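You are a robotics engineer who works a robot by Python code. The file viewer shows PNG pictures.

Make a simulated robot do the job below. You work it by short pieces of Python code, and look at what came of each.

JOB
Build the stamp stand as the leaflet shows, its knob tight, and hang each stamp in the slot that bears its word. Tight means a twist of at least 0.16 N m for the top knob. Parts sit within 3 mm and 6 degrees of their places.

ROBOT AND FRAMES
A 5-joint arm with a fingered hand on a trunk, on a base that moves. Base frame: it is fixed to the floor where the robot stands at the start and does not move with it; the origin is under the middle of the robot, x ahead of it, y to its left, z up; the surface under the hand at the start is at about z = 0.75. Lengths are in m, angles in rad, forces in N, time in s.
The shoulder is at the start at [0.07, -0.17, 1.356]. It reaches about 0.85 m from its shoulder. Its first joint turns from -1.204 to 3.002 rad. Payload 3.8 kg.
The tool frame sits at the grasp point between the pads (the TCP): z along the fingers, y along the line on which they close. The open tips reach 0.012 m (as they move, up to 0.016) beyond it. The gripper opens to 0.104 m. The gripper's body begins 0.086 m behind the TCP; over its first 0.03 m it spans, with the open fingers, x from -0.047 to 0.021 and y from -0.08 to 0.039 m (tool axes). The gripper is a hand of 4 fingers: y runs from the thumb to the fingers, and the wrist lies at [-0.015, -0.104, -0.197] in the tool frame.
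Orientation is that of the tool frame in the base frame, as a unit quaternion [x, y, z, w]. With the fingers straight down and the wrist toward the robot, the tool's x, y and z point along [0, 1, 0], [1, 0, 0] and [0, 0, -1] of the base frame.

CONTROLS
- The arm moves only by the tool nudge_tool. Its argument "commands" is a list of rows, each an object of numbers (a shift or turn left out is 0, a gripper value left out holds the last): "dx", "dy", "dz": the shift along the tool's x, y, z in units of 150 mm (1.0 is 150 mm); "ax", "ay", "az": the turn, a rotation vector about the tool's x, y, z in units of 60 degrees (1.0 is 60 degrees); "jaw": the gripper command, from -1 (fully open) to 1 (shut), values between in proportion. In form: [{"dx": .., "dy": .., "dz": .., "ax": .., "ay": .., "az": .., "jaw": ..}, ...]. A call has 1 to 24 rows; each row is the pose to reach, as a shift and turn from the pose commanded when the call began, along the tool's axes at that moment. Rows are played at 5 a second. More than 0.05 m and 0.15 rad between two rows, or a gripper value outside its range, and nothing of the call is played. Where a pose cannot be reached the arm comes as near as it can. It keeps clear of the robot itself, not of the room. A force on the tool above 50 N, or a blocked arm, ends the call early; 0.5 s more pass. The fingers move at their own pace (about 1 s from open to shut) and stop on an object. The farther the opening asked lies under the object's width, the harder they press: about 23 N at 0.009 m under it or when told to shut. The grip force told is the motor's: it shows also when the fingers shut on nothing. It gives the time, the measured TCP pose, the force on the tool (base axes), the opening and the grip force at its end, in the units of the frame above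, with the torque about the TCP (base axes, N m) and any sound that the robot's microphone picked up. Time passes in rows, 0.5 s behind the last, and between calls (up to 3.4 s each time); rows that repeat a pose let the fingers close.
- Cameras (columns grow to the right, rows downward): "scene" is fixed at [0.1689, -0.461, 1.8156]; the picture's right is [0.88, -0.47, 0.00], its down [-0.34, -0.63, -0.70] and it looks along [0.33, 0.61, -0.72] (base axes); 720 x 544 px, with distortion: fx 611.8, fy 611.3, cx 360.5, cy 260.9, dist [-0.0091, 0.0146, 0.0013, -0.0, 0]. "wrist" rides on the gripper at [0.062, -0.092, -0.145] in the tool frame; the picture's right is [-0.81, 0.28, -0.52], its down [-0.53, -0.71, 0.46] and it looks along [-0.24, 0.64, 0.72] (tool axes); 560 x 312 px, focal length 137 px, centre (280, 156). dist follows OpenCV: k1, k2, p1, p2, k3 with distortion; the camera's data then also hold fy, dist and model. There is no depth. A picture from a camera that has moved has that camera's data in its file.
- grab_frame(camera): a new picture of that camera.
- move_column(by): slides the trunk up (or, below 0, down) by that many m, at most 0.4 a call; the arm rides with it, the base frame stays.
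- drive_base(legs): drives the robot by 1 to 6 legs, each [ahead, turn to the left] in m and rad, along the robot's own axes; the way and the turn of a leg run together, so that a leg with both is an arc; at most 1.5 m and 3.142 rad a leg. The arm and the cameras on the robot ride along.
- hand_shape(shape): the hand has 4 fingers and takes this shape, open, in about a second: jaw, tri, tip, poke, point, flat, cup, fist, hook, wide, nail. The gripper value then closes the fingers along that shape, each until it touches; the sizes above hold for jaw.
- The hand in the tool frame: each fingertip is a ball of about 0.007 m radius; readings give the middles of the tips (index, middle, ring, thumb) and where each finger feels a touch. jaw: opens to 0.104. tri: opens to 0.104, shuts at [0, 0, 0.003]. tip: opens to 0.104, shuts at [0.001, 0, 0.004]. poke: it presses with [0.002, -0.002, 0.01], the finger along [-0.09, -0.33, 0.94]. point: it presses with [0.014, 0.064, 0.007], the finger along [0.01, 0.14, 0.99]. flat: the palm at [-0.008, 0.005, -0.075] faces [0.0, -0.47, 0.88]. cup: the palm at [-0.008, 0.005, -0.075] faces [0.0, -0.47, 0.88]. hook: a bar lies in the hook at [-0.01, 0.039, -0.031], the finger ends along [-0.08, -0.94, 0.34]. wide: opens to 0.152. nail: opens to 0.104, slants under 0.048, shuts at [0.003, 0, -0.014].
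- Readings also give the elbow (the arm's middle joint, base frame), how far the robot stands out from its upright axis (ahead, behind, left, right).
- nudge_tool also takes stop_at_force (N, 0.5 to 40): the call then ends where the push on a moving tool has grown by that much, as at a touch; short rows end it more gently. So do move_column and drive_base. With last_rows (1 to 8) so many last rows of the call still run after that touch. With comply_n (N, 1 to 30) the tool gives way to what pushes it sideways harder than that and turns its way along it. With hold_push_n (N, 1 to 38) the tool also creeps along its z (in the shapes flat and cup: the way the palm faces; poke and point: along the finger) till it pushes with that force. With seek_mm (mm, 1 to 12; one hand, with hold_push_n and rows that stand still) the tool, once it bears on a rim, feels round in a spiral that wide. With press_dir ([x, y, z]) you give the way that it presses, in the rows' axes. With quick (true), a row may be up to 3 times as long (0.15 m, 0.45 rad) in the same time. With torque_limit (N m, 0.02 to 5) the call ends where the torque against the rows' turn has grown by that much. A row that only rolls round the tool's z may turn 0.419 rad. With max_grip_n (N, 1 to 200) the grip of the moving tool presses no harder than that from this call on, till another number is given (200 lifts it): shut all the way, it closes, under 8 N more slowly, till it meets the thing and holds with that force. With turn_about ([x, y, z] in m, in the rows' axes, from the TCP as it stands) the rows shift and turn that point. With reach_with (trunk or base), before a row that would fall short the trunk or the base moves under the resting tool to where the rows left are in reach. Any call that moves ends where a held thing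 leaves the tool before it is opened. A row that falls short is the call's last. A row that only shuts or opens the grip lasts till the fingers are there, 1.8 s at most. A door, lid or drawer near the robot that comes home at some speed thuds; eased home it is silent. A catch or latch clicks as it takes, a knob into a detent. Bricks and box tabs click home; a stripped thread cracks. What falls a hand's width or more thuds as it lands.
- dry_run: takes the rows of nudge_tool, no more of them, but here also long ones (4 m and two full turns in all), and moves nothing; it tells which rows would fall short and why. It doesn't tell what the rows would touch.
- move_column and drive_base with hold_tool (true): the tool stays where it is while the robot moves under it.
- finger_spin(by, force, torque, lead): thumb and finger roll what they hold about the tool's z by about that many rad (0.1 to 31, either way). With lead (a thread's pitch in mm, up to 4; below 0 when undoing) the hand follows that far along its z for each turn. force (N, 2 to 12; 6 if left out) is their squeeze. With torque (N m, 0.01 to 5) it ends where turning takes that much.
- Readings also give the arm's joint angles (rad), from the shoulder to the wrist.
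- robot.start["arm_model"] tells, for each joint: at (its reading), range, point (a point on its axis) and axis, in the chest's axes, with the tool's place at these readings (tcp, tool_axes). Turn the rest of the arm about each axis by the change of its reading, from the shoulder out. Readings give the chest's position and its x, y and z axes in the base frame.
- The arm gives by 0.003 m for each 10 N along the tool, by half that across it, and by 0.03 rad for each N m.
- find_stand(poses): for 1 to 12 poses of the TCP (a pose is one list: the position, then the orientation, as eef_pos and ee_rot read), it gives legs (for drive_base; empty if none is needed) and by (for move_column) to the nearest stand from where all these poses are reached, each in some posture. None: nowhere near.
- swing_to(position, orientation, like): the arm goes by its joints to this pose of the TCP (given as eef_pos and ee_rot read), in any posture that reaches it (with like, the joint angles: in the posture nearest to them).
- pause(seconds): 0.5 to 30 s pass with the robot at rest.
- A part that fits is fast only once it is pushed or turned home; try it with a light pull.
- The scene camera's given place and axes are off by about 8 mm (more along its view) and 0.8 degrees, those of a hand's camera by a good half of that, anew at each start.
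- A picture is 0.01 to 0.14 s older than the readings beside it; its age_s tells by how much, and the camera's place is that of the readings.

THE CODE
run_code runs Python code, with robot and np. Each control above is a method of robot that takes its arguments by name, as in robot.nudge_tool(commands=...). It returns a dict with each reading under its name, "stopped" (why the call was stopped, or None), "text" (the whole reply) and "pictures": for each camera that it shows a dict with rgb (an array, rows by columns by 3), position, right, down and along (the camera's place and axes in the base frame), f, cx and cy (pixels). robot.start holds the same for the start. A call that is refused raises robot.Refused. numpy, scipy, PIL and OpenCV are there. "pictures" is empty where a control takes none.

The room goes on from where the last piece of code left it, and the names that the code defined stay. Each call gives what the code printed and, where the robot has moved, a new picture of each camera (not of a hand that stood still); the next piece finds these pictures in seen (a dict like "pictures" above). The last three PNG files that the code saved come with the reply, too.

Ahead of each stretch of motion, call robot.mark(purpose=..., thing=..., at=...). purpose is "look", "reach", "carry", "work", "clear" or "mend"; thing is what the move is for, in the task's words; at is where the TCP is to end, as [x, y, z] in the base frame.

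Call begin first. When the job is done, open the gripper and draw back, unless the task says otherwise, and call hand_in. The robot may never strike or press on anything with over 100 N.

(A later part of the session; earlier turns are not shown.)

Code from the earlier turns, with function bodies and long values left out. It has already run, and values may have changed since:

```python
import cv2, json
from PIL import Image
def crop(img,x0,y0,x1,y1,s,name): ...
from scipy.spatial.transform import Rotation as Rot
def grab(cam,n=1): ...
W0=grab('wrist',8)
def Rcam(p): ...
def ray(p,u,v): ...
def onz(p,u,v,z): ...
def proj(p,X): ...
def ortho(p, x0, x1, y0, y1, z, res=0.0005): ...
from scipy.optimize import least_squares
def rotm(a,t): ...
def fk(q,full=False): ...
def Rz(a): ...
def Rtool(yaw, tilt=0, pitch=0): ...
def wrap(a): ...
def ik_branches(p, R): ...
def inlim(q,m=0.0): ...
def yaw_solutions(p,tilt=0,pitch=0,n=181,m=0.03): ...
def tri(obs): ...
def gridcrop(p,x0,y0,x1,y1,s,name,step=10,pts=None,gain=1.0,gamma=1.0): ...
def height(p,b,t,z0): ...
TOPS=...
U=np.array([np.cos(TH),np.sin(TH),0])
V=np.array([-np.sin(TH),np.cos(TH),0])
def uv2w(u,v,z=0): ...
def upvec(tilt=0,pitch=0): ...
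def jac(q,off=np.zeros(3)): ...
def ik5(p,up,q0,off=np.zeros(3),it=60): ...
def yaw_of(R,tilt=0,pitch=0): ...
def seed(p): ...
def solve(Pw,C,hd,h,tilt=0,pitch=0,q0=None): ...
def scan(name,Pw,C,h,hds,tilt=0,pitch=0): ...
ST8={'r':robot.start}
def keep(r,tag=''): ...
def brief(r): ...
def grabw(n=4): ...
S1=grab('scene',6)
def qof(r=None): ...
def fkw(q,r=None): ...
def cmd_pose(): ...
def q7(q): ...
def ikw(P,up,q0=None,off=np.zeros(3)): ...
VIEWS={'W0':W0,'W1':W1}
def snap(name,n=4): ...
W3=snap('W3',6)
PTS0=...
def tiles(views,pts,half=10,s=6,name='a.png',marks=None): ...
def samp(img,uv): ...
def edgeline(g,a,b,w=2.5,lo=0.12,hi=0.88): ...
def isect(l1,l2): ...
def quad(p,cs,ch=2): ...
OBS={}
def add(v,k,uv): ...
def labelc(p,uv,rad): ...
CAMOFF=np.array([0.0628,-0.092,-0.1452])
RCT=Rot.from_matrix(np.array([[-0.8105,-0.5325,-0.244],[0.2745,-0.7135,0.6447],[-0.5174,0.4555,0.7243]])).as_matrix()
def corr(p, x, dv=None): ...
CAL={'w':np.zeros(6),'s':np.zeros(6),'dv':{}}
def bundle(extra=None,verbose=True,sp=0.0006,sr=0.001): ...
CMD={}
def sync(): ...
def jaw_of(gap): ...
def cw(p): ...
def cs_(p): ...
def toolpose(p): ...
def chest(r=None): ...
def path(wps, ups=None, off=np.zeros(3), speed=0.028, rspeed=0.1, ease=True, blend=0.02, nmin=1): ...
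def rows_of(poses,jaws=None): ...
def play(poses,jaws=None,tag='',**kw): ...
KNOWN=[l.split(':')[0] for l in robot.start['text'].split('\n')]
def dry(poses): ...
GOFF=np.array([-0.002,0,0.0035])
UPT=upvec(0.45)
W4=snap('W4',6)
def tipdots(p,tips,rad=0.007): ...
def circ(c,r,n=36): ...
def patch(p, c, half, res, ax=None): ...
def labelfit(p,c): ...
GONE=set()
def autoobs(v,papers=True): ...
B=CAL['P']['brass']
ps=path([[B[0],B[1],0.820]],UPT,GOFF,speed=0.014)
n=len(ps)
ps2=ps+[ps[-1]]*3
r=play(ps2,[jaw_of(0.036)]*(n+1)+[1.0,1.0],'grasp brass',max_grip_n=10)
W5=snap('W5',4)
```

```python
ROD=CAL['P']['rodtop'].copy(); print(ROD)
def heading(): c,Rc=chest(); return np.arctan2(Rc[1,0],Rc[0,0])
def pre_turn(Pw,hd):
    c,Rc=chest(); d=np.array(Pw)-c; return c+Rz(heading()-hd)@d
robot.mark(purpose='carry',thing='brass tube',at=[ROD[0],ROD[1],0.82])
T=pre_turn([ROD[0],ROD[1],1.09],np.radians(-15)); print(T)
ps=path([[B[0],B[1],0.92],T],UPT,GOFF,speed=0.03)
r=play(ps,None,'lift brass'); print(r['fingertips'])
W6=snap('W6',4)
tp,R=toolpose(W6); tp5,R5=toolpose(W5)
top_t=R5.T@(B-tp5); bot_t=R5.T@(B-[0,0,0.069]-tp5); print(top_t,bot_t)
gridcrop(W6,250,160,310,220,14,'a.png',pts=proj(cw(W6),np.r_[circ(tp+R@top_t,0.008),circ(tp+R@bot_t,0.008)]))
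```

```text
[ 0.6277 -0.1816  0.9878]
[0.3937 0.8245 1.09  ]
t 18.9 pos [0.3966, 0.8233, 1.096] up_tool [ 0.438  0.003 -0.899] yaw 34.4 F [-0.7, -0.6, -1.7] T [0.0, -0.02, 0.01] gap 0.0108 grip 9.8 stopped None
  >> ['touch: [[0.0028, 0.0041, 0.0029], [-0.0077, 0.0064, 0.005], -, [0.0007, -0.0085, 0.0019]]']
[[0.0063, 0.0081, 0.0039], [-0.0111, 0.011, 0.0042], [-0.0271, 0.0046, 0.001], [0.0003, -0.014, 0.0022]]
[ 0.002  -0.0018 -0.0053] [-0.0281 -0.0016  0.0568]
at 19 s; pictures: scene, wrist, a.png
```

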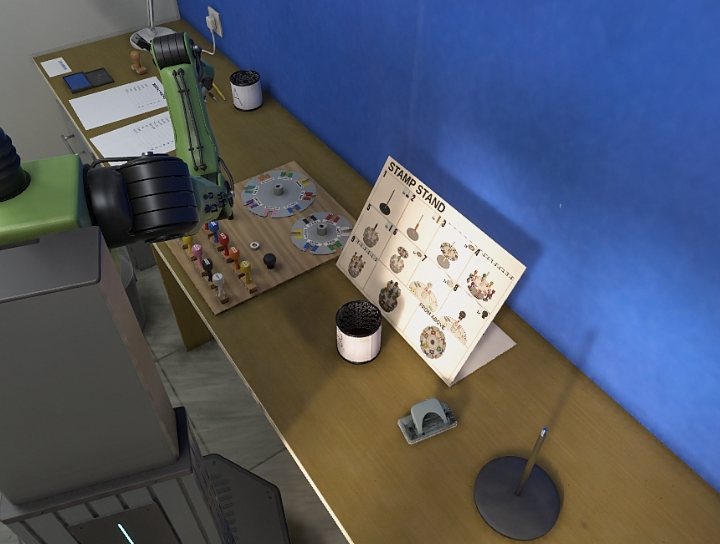

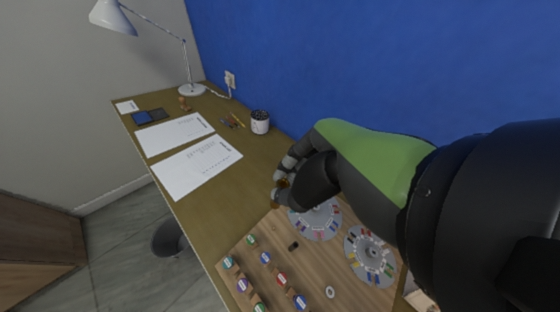

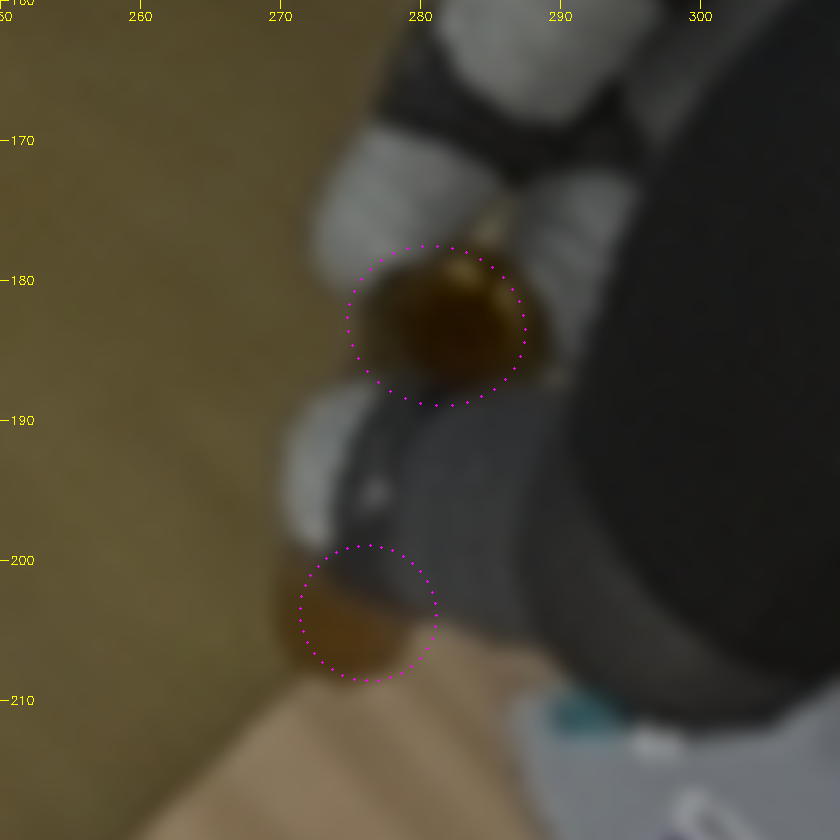

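```python
def turn_to(hd,ahead=0.0,tag='turn'):
    r=keep(robot.drive_base(legs=[[float(ahead),float(wrap(hd-heading()))]]),tag); sync(); brief(r); print('base',r['robot x, y, heading'],r['chest position'],'hd %.2f'%np.degrees(heading()))
    extra=[l for l in r['text'].split('\n') if not any(l.startswith(k) for k in KNOWN)]
    if extra: print('  >>',extra)
    return r
r=turn_to(np.radians(-15)); print(CMD['p'],r['fingertips'])
W7=snap('W7',6); S7=grab('scene',6)
tp,R=toolpose(W7)
gridcrop(W7,240,160,320,260,10,'a.png',pts=proj(cw(W7),np.r_[circ(tp+R@top_t,0.008),circ(tp+R@bot_t,0.008),circ(ROD,0.004,12)]))
gridcrop(S7,490,340,620,470,8,'b.png',pts=proj(cs_(S7),np.r_[circ(tp+R@top_t,0.008),circ(tp+R@bot_t,0.008),circ(ROD,0.004,12)]))
```

```text
t 23.2 pos [0.6098, -0.2084, 1.0951] up_tool [ 0.437  0.001 -0.899] yaw -62.0 F [-0.1, -0.5, -1.0] T [0.01, 0.0, 0.02] gap 0.0107 grip 9.7 stopped None
base [0.0412, 0.2128, -0.308] [0.0404, 0.2116, 1.2765] hd -17.60
  >> ['touch: [[0.0038, 0.0057, 0.0027], [-0.0078, 0.0081, 0.0052], -, [-0.0002, -0.0088, 0.0018]]']
[ 0.6096 -0.2088  1.0954] [[0.0063, 0.0081, 0.0039], [-0.0117, 0.0116, 0.0029], [-0.0271, 0.0046, 0.001], [0.0012, -0.0142, 0.0017]]
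at 23 s; pictures: scene, wrist, a.png, b.png
```

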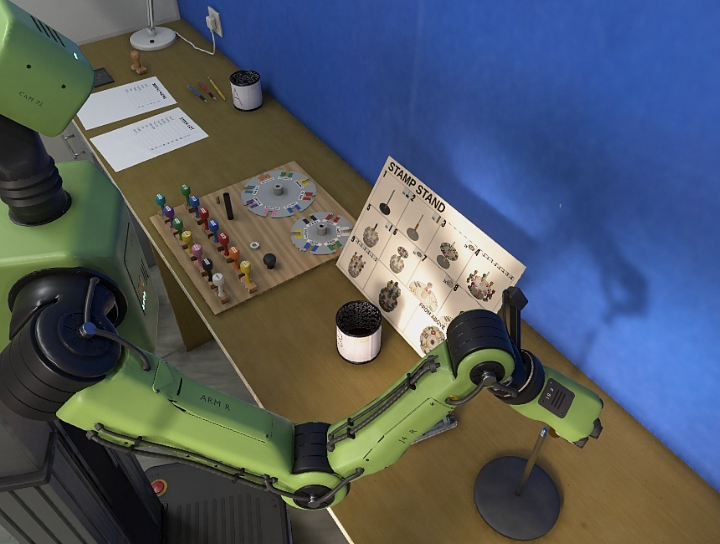

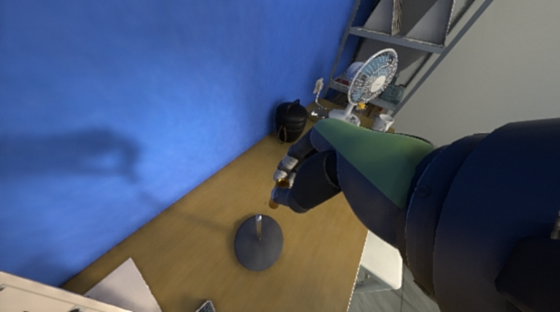

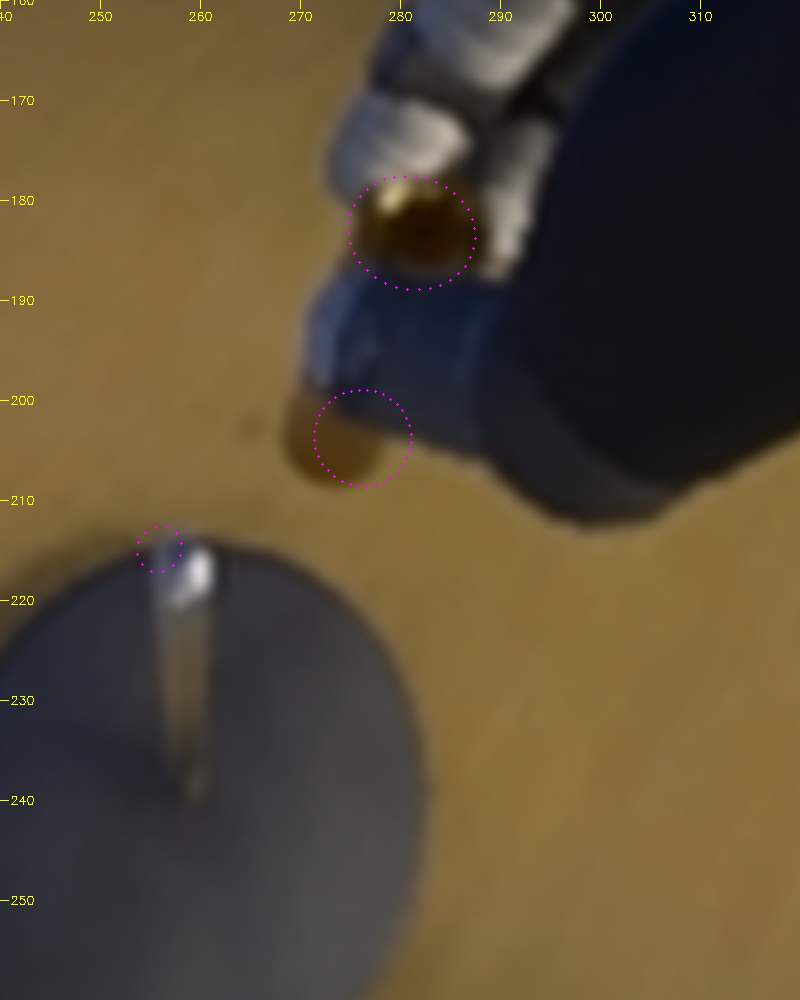

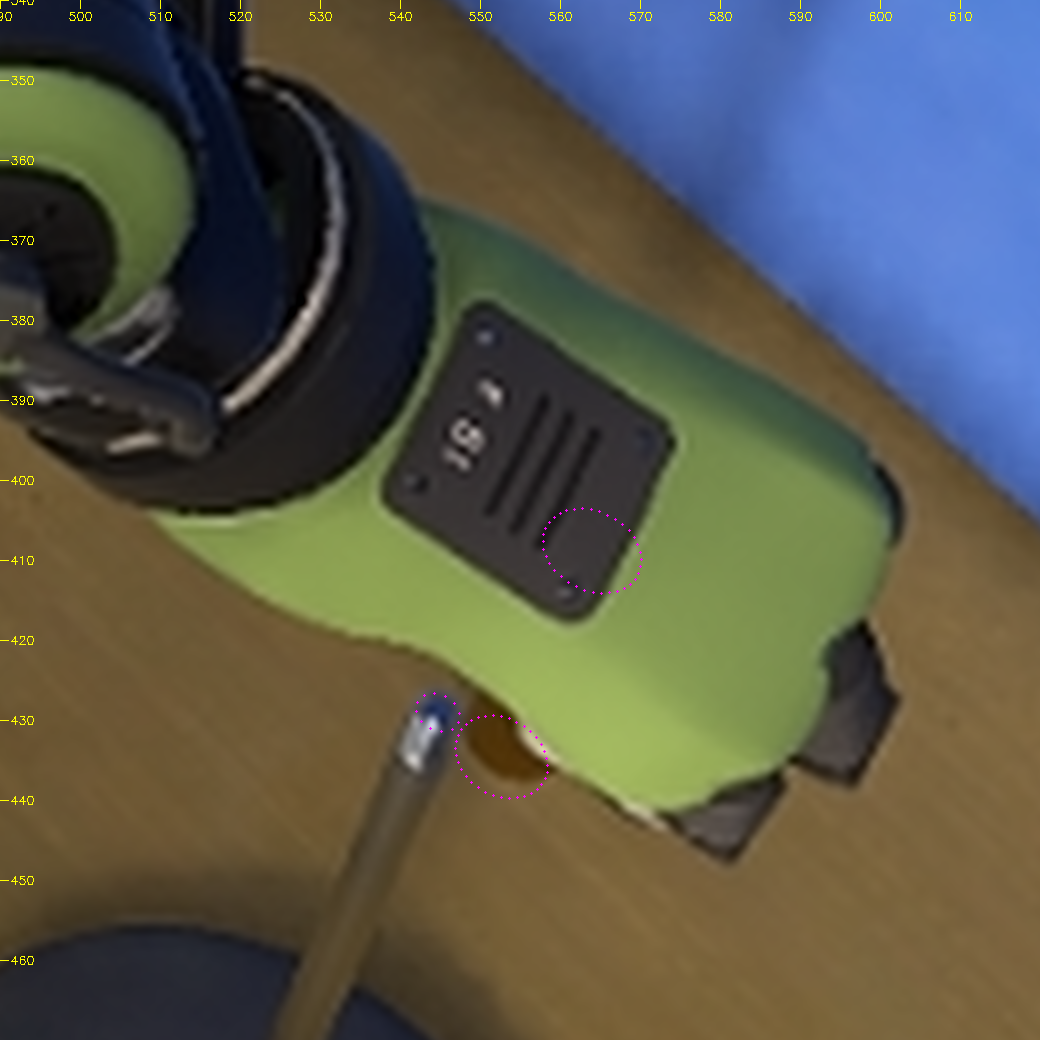

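```python
VIEWS['S7']=S7
a=gridcrop(W7,245,205,275,250,18,None,step=5,gamma=0.8)
b=gridcrop(S1,510,420,555,500,10.125,None,step=5,gamma=0.8)
c=gridcrop(W0,235,90,275,150,13.5,None,step=5,gamma=0.8)
Image.fromarray(np.hstack([a[:810],b[:810],c[:810]])).save('a.png')
d=gridcrop(W7,262,170,296,214,20,None,step=5,gamma=0.6)
e=gridcrop(S7,530,410,574,454,20,None,step=5,gamma=0.6)
Image.fromarray(np.hstack([d,e])).save('b.png')
```

```text
at 23 s; pictures: a.png, b.png
```

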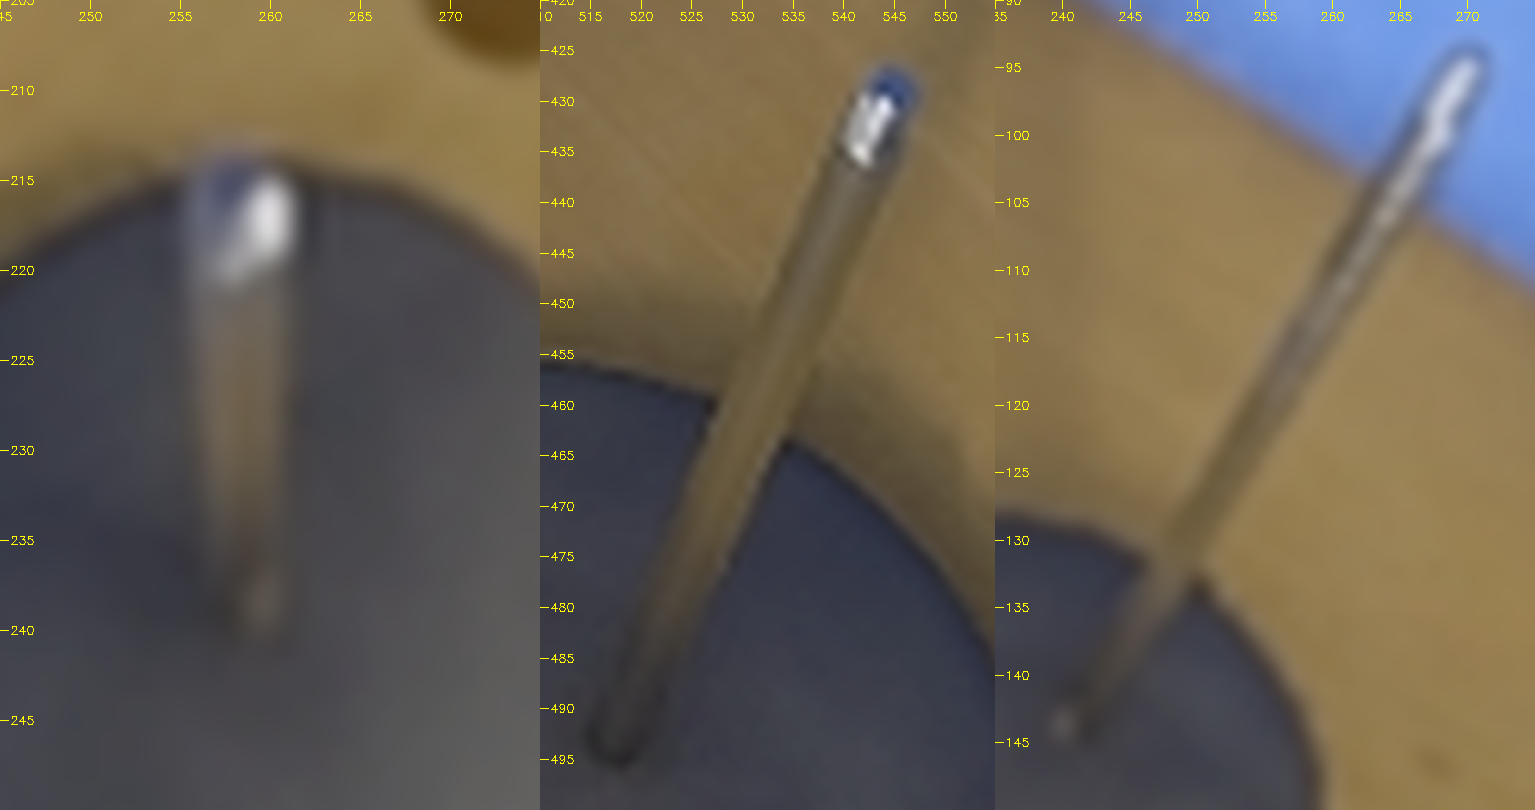

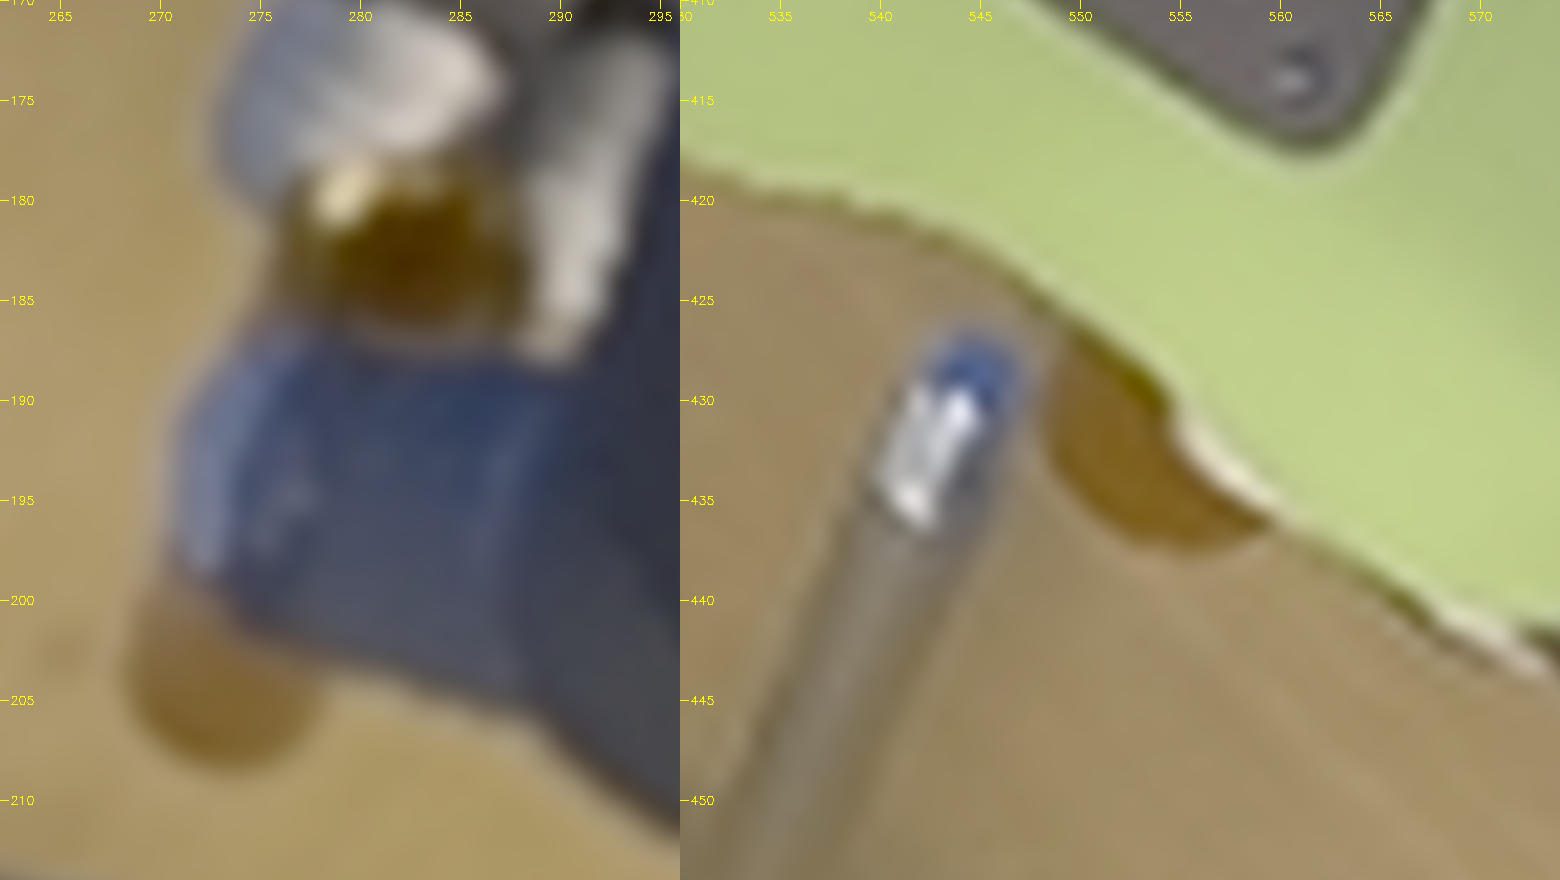

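```python
def circlefit(p,c,r,w=0.004,angs=None,chan=None,sign=None,it=3,fixr=False,ret=False):
    c=np.array(c,float); angs=np.linspace(0,2*np.pi,90,endpoint=False) if angs is None else angs
    img=p['f32']; g=img.mean(2) if chan is None else chan(img)
    for _ in range(it):
        ss=np.linspace(-w,w,41); d=np.stack([np.cos(angs),np.sin(angs),0*angs],1)
        X=c+(r+ss[None,:,None])*d[:,None,:]; uv=proj(p,X)
        ins=(uv[...,0].min(1)>0)&(uv[...,1].min(1)>0)&(uv[...,0].max(1)<g.shape[1]-1)&(uv[...,1].max(1)<g.shape[0]-1)
        v=samp(g,uv); gr=np.diff(v,axis=1); sg=sign or np.sign(np.median(gr.sum(1))); gr=np.maximum(gr*sg,0); mx=gr.max(1,keepdims=True)
        wt=np.maximum(gr-0.5*mx,0); s=(wt*(ss[1:]+ss[:-1])/2).sum(1)/(wt.sum(1)+1e-9)
        k=ins&(mx[:,0]>0.35*np.median(mx[ins]))
        E=(c+(r+s[:,None])*d)[k]
        o=least_squares(lambda x:np.hypot(E[:,0]-x[0],E[:,1]-x[1])-(r if fixr else x[2]),[c[0],c[1],r],loss='cauchy',f_scale=0.0004)
        c[:2]=o.x[:2]; r=r if fixr else o.x[2]
    return (c,r,np.median(np.abs(o.fun)),E) if ret else (c,r,np.median(np.abs(o.fun)))
rb=lambda im: im[...,0]-im[...,2]
VIEWS['S1']=S1
for v,p,c0 in (('S0',cs_(S1),(517,497)),('W0',cw(W0),(239,147)),('W7',cw(W7),(258.6,242))):
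    c,r_,e=circlefit(p,onz(p,*c0,0.758),0.07,w=0.006,chan=rb,sign=1,it=5); print(v,c,r_,e); add(v,'disc',proj(p,c))
add('W7','rodtop',(258.3,215.3)); add('W7','rodfoot',(259,238.7)); add('S0','rodtop',(544.6,428.9)); add('S0','rodfoot',(517.2,493)); add('W0','rodtop',(270,94.6)); add('W0','rodfoot',(240.4,143.7))
add('W7','leafB',(131,258.3))
GONE.add('brass')
for v in ('W5','W6'): autoobs(v)
def extra(P_,w,s):
    return np.r_[(P_['rodtop']-P_['rodfoot'])[:2]/0.0003,(P_['disc']-P_['rodfoot'])[:2]/0.0003,(P_['disc'][2]-P_['p2d'][2]-0.004)/0.0015,(P_['leafB'][2]-P_['p2d'][2]-0.001)/0.002]
bundle(extra)
for k in ('rodtop','rodfoot','disc','leafB','brass','teal','p2d','t1','washer'): print(k,CAL['P'][k],CAL['sd'][k])
def cwv(v): return corr(VIEWS[v],CAL['w'],CAL['dv'].get(v))
Xb,e=tri([(cwv('W7'),(273.2,203.8)),(cs_(S7),(553.9,432.8))]); print('tube bottom',Xb,e, CMD['R'].T@(Xb-CMD['p']))
```

```text
S0 [ 0.6249 -0.1832  0.758 ] 0.07598266675227856 0.0003075401218063656
W0 [ 0.6235 -0.1808  0.758 ] 0.07529353068026441 0.00044716370728958843
W7 [ 0.6233 -0.1824  0.758 ] 0.07525457435256745 0.00015657273114105807
W5 [('greenB', [0.9, 0.1]), ('blueB1', [0.9, -0.0])] 9
W6 [('teal', [-0.1, 0.3]), ('purple', [0.1, 0.1]), ('greenB', [-0.0, 0.1]), ('blueB1', [0.1, -0.2]), ('redB1', [0.1, -0.3])] 13
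S0 rms 0.16 []
W1 rms 0.16 []
W2 rms 0.10 []
W3 rms 0.06 []
W0 rms 0.32 [('leafB', [-0.7, -0.3]), ('rodfoot', [0.6, 0.1])]
W4 rms 0.05 []
W7 rms 0.34 [('leafB', [-0.1, -0.9])]
W5 rms 0.07 []
W6 rms 0.09 []
w [ 0.0007 -0.0011  0.0022  0.0006 -0.0026  0.0035] sd [0.0011 0.0011 0.0025 0.0012 0.0012 0.0012]
s [-0.0032 -0.0001 -0.0032  0.0066 -0.0023 -0.0009] sd [0.0021 0.0024 0.0019 0.0015 0.0014 0.0013]
[[-0.0003  0.0004 -0.0002 -0.0004  0.0001  0.0005]
 [ 0.0008 -0.0004  0.0001  0.0002 -0.0004 -0.0004]
 [-0.0001  0.0006  0.      0.0001  0.      0.0003]
 [-0.0002 -0.0004  0.0003  0.     -0.0002  0.0002]
 [-0.     -0.0004  0.0001 -0.0002 -0.0002 -0.    ]
 [ 0.0002  0.0003 -0.     -0.     -0.0004 -0.0008]
 [-0.0005 -0.      0.0002  0.0004  0.0009  0.0003]
 [ 0.0002  0.0001 -0.0006 -0.0009 -0.0002 -0.0003]]
rodtop [ 0.6229 -0.182   0.9921] [0.0015 0.0009 0.0029]
rodfoot [ 0.6229 -0.1817  0.769 ] [0.0015 0.0009 0.0035]
disc [ 0.6229 -0.1817  0.7582] [0.0015 0.0009 0.0033]
leafB [0.8323 0.0862 0.7561] [0.0022 0.0014 0.0036]
brass [0.4173 0.8311 0.8319] [0.001  0.0015 0.0032]
teal [0.2761 0.8316 0.8378] [0.0009 0.0014 0.0029]
p2d [0.2043 1.1072 0.7548] [0.0011 0.0021 0.0031]
t1 [0.2383 0.8578 0.7633] [0.0009 0.0016 0.0032]
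washer [0.4418 0.622  0.7714] [0.0009 0.0011 0.0031]
tube bottom [ 0.6111 -0.2053  1.0275] [array([0. , 0.1]), array([ 0.1, -0. ])] [-0.027  -0.0026  0.0624]
at 23 s; pictures: none, as the robot has not moved
```

```python
def toolray(uv):
    p=dict(position=CAMOFF.copy(),right=RCT[:,0],down=RCT[:,1],along=RCT[:,2],f=137.,cx=280.,cy=156.); p=corr(p,CAL['w']); return p['position'],ray(p,*uv),p
def tool_on_plane(uv,n,d):
    o,dr,_=toolray(uv); n=np.array(n,float); return o+dr*(d-n@o)/(n@dr)
tp,R=toolpose(W5); Btop=CAL['P']['brass']; top_t=R.T@(Btop-tp); print(top_t)
top=tool_on_plane((282.3,182.8),UPT,UPT@top_t)
for L in (0.069,0.072,0.074):
    bot=tool_on_plane((273.2,203.8),UPT,UPT@top_t-L); ax=(top-bot)/np.linalg.norm(top-bot); print(L,top,bot,ax,np.degrees(np.arcsin(ax[:2])))
bot=tool_on_plane((273.2,203.8),UPT,UPT@top_t-0.072); ax=(top-bot)/np.linalg.norm(top-bot)
ROD=CAL['P']['rodtop'].copy()
ps=path([ROD+[0,0,0.022],ROD+[0,0,0.008]],ax,bot,speed=0.015); dry(ps)
r=play(ps,None,'over rod'); print(r['fingertips'])
W8=snap('W8',6); S8=grab('scene',6)
tp,R=toolpose(W8)
d=gridcrop(W8,255,170,299,224,16,None,step=5,gamma=0.6,pts=proj(cw(W8),np.r_[circ(tp+R@top,0.008),circ(tp+R@bot,0.008),circ(ROD,0.004,12)]))
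e=gridcrop(S8,522,400,566,454,16,None,step=5,gamma=0.6,pts=proj(cs_(S8),np.r_[circ(CMD['p']+CMD['R']@bot,0.008),circ(ROD,0.004,12)]))
Image.fromarray(np.hstack([d,e])).save('b.png')
```

```text
[ 0.0017 -0.0026 -0.0054]
0.069 [ 0.0006 -0.0021 -0.006 ] [-0.0239 -0.0044  0.0588] [ 0.3541  0.0329 -0.9346] [20.7367  1.8849]
0.072 [ 0.0006 -0.0021 -0.006 ] [-0.0251 -0.0032  0.0616] [ 0.3557  0.0155 -0.9345] [20.8384  0.8883]
0.074 [ 0.0006 -0.0021 -0.006 ] [-0.0258 -0.0025  0.0634] [ 0.3567  0.0047 -0.9342] [20.8983  0.2682]
dry: every row is in reach
t 24.4 pos [0.6257, -0.1833, 1.0678] up_tool [ 0.355  0.015 -0.935] yaw -51.8 F [0.1, -0.7, -0.9] T [0.02, -0.02, 0.0] gap 0.0107 grip 10.1 stopped None
  >> ['touch: [[0.0037, 0.0058, 0.0034], [-0.0068, 0.0081, 0.0056], -, [0.0006, -0.008, 0.0023]]']
[[0.0063, 0.0081, 0.0039], [-0.0117, 0.0116, 0.0029], [-0.0271, 0.0046, 0.001], [0.0012, -0.0142, 0.0017]]
at 24 s; pictures: scene, wrist, b.png
```

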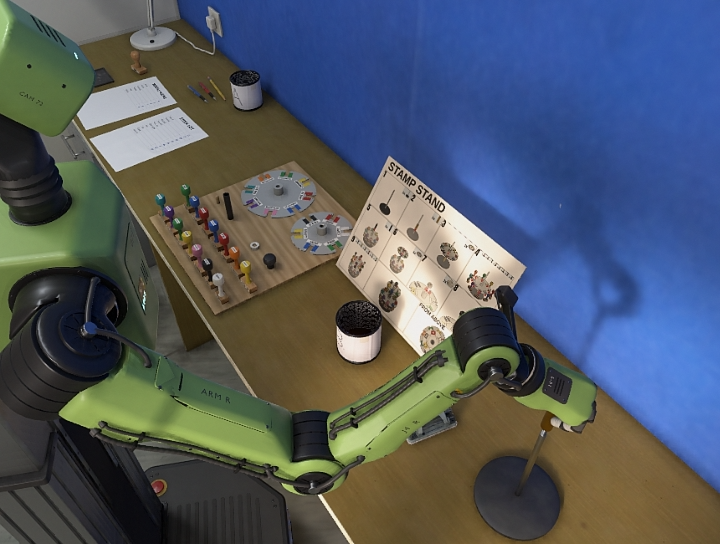

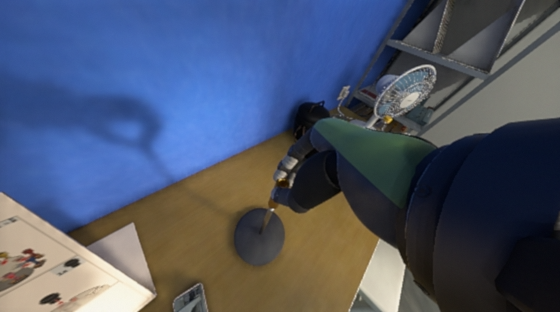

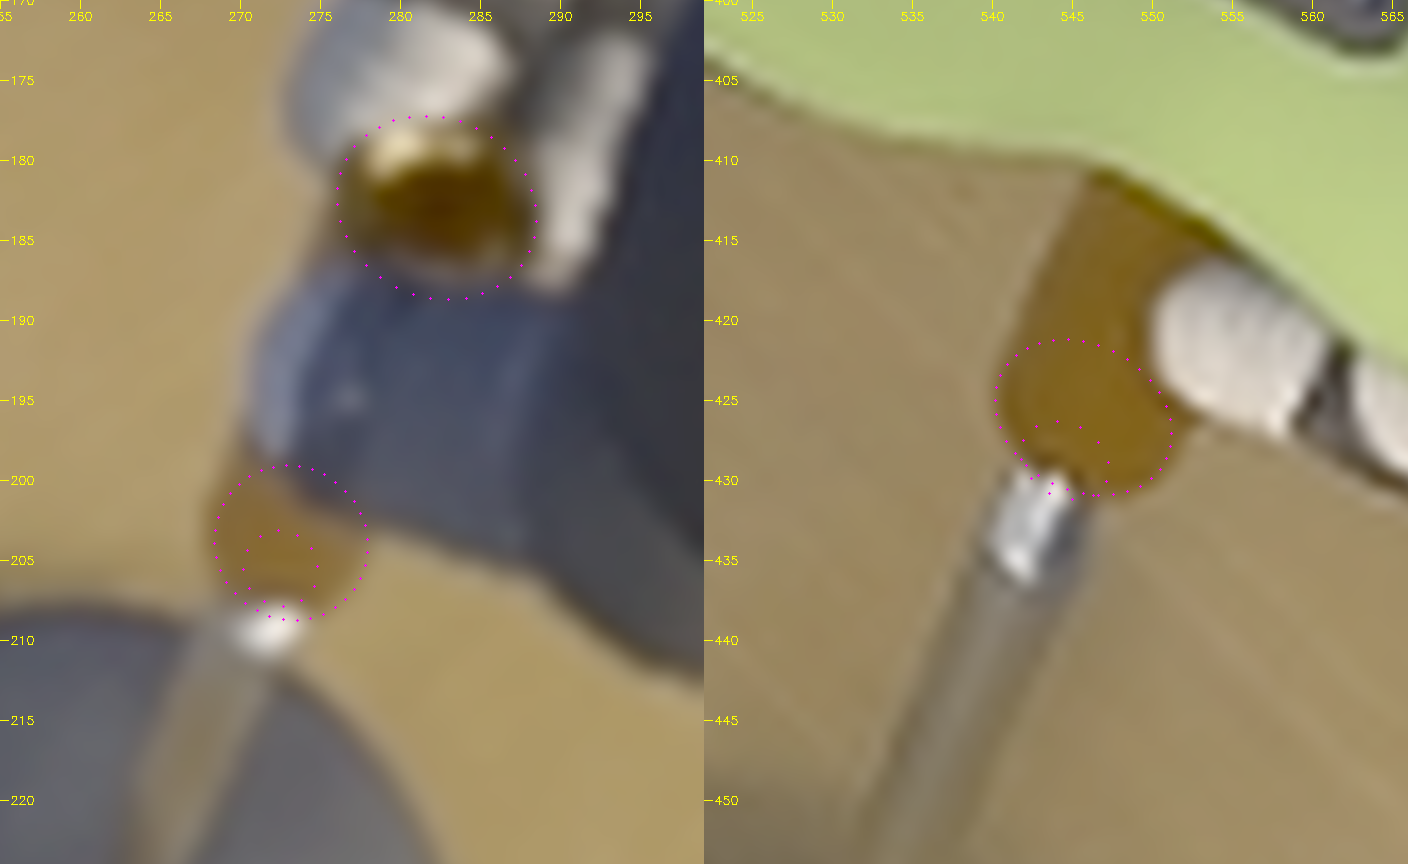

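```python
ps=path([ROD+[0,0,-0.037]],ax,bot,speed=0.005,ease=False)
r=play(ps,None,'thread brass',stop_at_force=3.0); print(r['fingertips'], 'bottom',CMD['p']+CMD['R']@bot)
W9=snap('W9',4); S9=grab('scene',4)
tp,R=toolpose(W9)
d=gridcrop(W9,255,170,299,224,16,None,step=5,gamma=0.6,pts=proj(cw(W9),np.r_[circ(tp+R@top,0.008),circ(tp+R@bot,0.008),circ(ROD,0.004,12)]))
e=gridcrop(S9,522,410,566,464,16,None,step=5,gamma=0.6,pts=proj(cs_(S9),np.r_[circ(CMD['p']+CMD['R']@bot,0.008),circ(ROD,0.004,12)]))
Image.fromarray(np.hstack([d,e])).save('b.png')
```

```text
t 26.7 pos [0.6255, -0.1816, 1.022] up_tool [ 0.359  0.015 -0.933] yaw -51.8 F [-0.1, 0.2, -0.3] T [0.03, -0.03, -0.02] gap 0.0106 grip 10.2 stopped None
  >> ['touch: [[0.0044, 0.0057, 0.0029], [-0.0068, 0.0082, 0.0051], -, [-0.0004, -0.0081, 0.0024]]']
[[0.0063, 0.0081, 0.0039], [-0.0117, 0.0116, 0.0029], [-0.0271, 0.0046, 0.001], [0.0012, -0.0142, 0.0017]] bottom [ 0.6229 -0.182   0.9551]
at 27 s; pictures: scene, wrist, b.png
```

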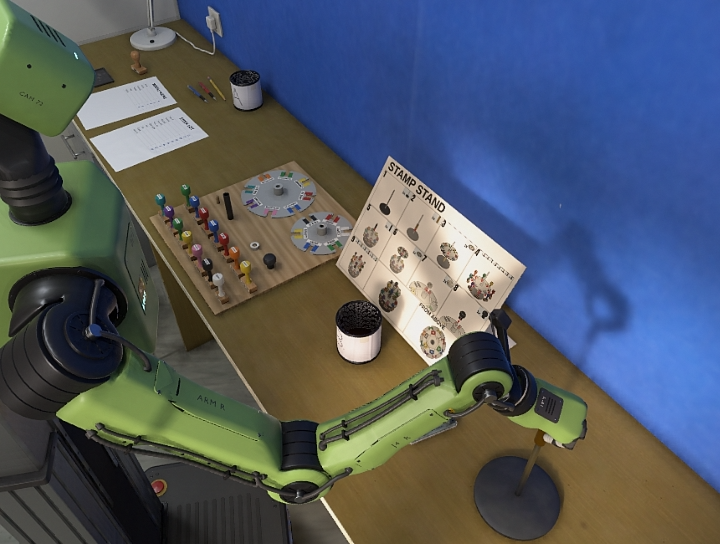

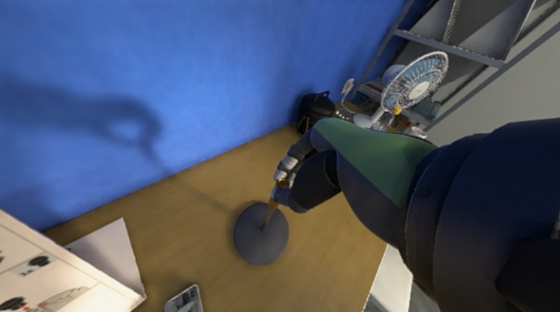

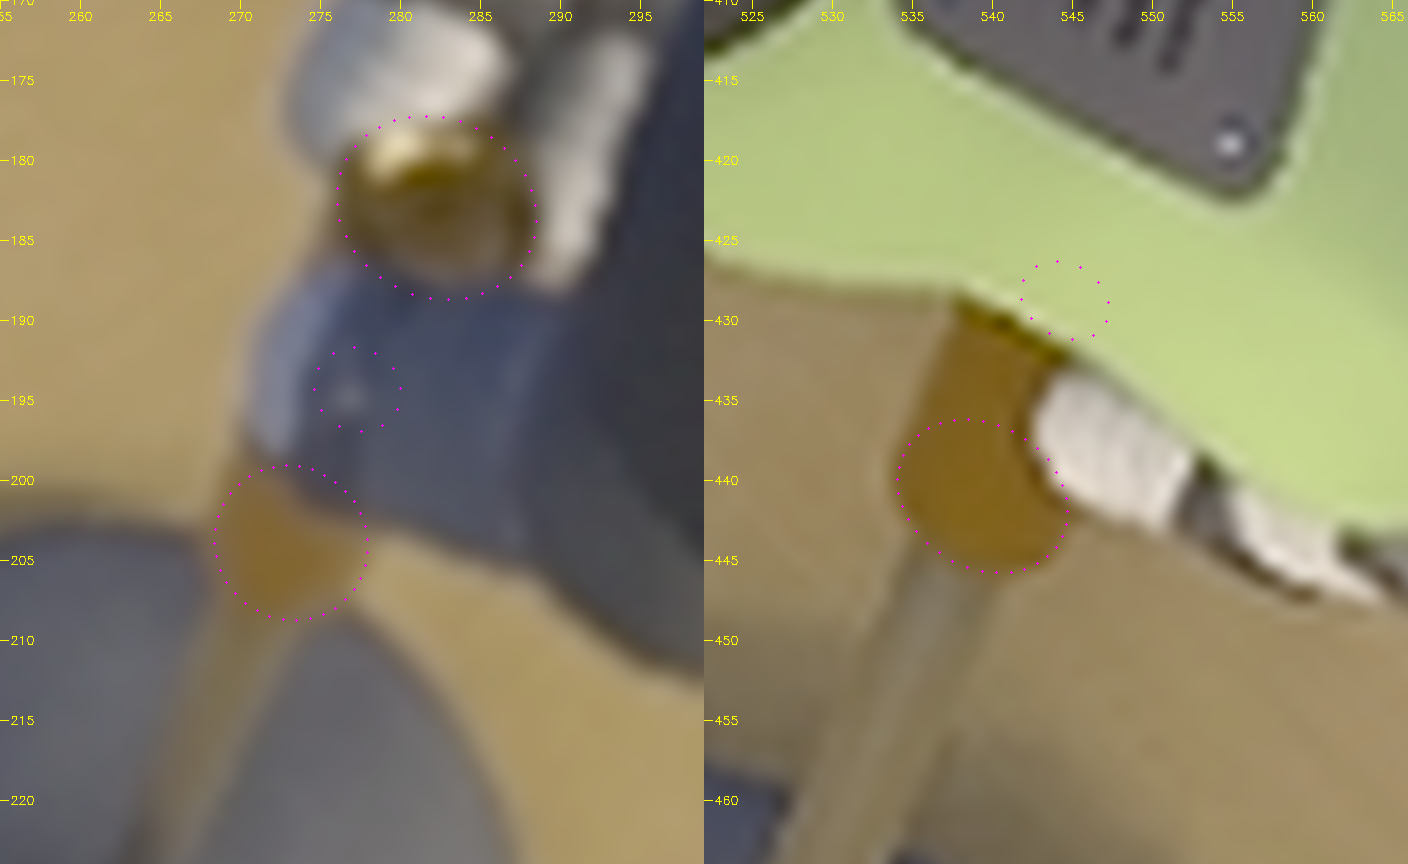

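```python
gp=top-0.009*ax; UP27=upvec(0.47)
ps=path([[ROD[0],ROD[1],0.99],[ROD[0],ROD[1],0.95],[ROD[0],ROD[1],0.822]],[ax,UP27,UP27],gp,speed=0.012,ease=False,blend=0.01); print(len(ps)); dry(ps)
r=play(ps,None,'down brass',stop_at_force=3.5); print(r['fingertips'], 'grip pt',CMD['p']+CMD['R']@gp)
W10=snap('W10',4); S10=grab('scene',4)
tp,R=toolpose(W10)
d=gridcrop(W10,220,90,360,240,5,None,step=10,gamma=0.6,pts=proj(cw(W10),np.r_[circ(tp+R@top,0.008),circ(ROD,0.004,12)]))
e=gridcrop(S10,450,400,590,550,5,None,step=10,gamma=0.6)
Image.fromarray(np.hstack([d,e])).save('b.png')
```

```text
17
dry: every row is in reach
t 32.1 pos [0.6258, -0.1839, 0.908] up_tool [ 0.452  0.001 -0.892] yaw -57.2 F [1.9, 2.2, -0.5] T [0.0, 0.04, -0.01] gap 0.0102 grip 9.9 stopped stopped in row 11: the force on the tool changed by as much as was asked; the commanded pose now lies on the row's line, as far along as the tool got
  >> ['touch: [[0.0035, 0.0055, 0.0034], [-0.0073, 0.0073, 0.0045], -, [0.0004, -0.0092, 0.0023]]', "stopped in row 11: the force on the tool changed by as much as was asked; the commanded pose now lies on the row's line, as far along as the tool got"]
[[0.0063, 0.0081, 0.0039], [-0.0117, 0.0116, 0.0029], [-0.0271, 0.0046, 0.001], [0.0012, -0.0142, 0.0017]] grip pt [ 0.623  -0.1821  0.9057]
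at 32 s; pictures: scene, wrist, b.png
```

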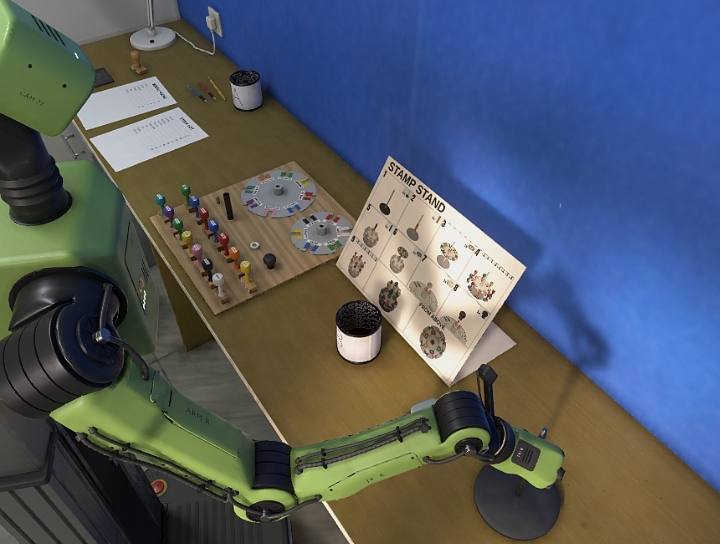

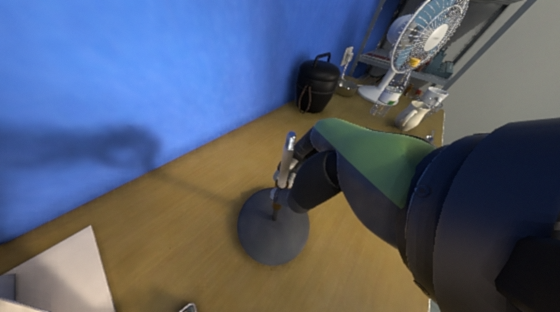

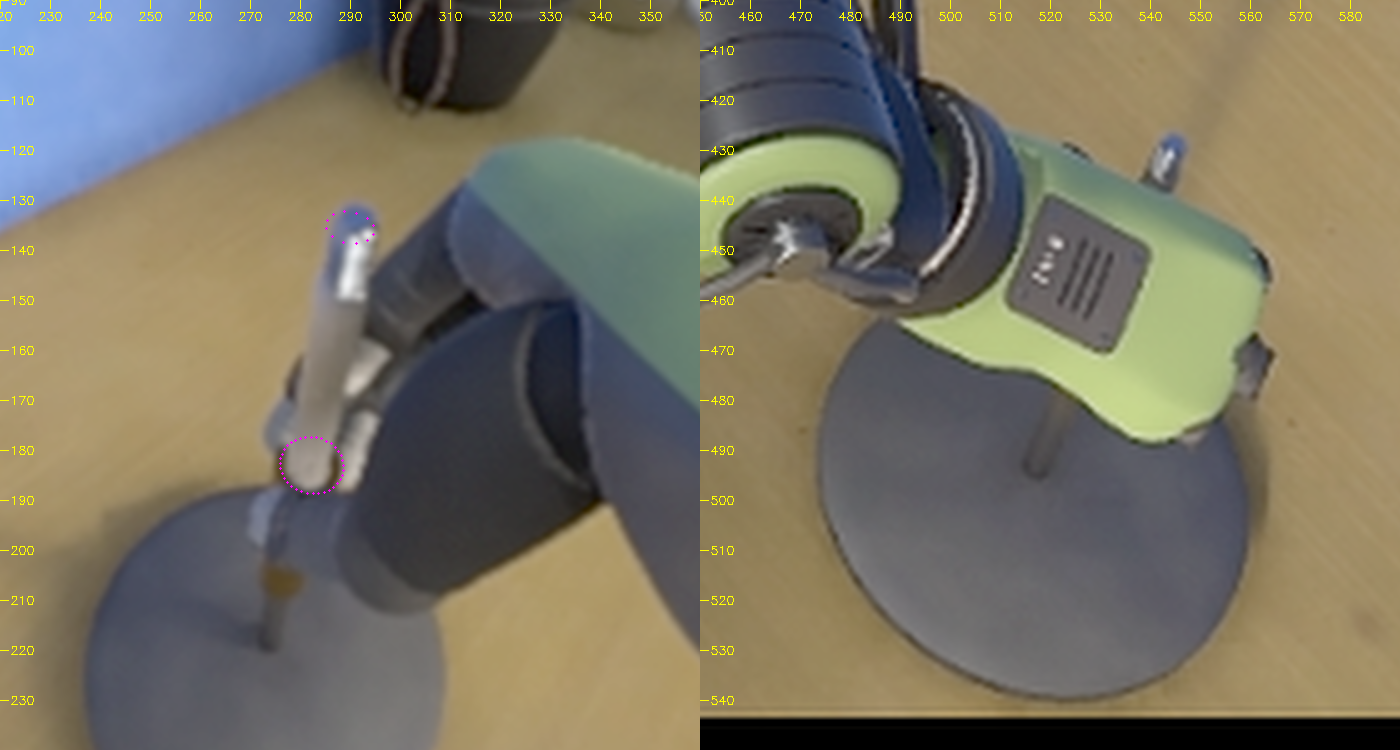

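```python
RX=np.array([ROD[0]+0.0007,ROD[1]+0.0008])
ps=path([[*RX,0.900],[*RX,0.822]],UP27,gp,speed=0.008,ease=False,blend=0)
r=play(ps,None,'down brass2',stop_at_force=4.5); print(r['fingertips'], 'grip pt',CMD['p']+CMD['R']@gp)
W11=snap('W11',4); S11=grab('scene',4)
tp,R=toolpose(W11)
d=gridcrop(W11,220,30,360,240,4,None,step=10,gamma=0.6,pts=proj(cw(W11),np.r_[circ(tp+R@top,0.008),circ(ROD,0.004,12)]))
e=gridcrop(S11,420,340,590,550,4,None,step=10,gamma=0.6)
Image.fromarray(np.hstack([d,e])).save('b.png')
```

```text
t 36.1 pos [0.6277, -0.1825, 0.8316] up_tool [ 0.456  0.001 -0.89 ] yaw -56.5 F [0.6, -0.3, 1.3] T [-0.02, 0.02, -0.03] gap 0.0097 grip 10.3 stopped stopped in row 11: the force on the tool changed by as much as was asked; the commanded pose now lies on the row's line, as far along as the tool got
  >> ['touch: [[0.0045, 0.006, 0.0032], [-0.0077, 0.0067, 0.0055], -, [0.0003, -0.0086, 0.0023]]', "stopped in row 11: the force on the tool changed by as much as was asked; the commanded pose now lies on the row's line, as far along as the tool got"]
[[0.0063, 0.0081, 0.0039], [-0.0117, 0.0116, 0.0029], [-0.0271, 0.0046, 0.001], [0.0013, -0.0136, 0.0021]] grip pt [ 0.6236 -0.1811  0.8284]
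at 36 s; pictures: scene, wrist, b.png
```

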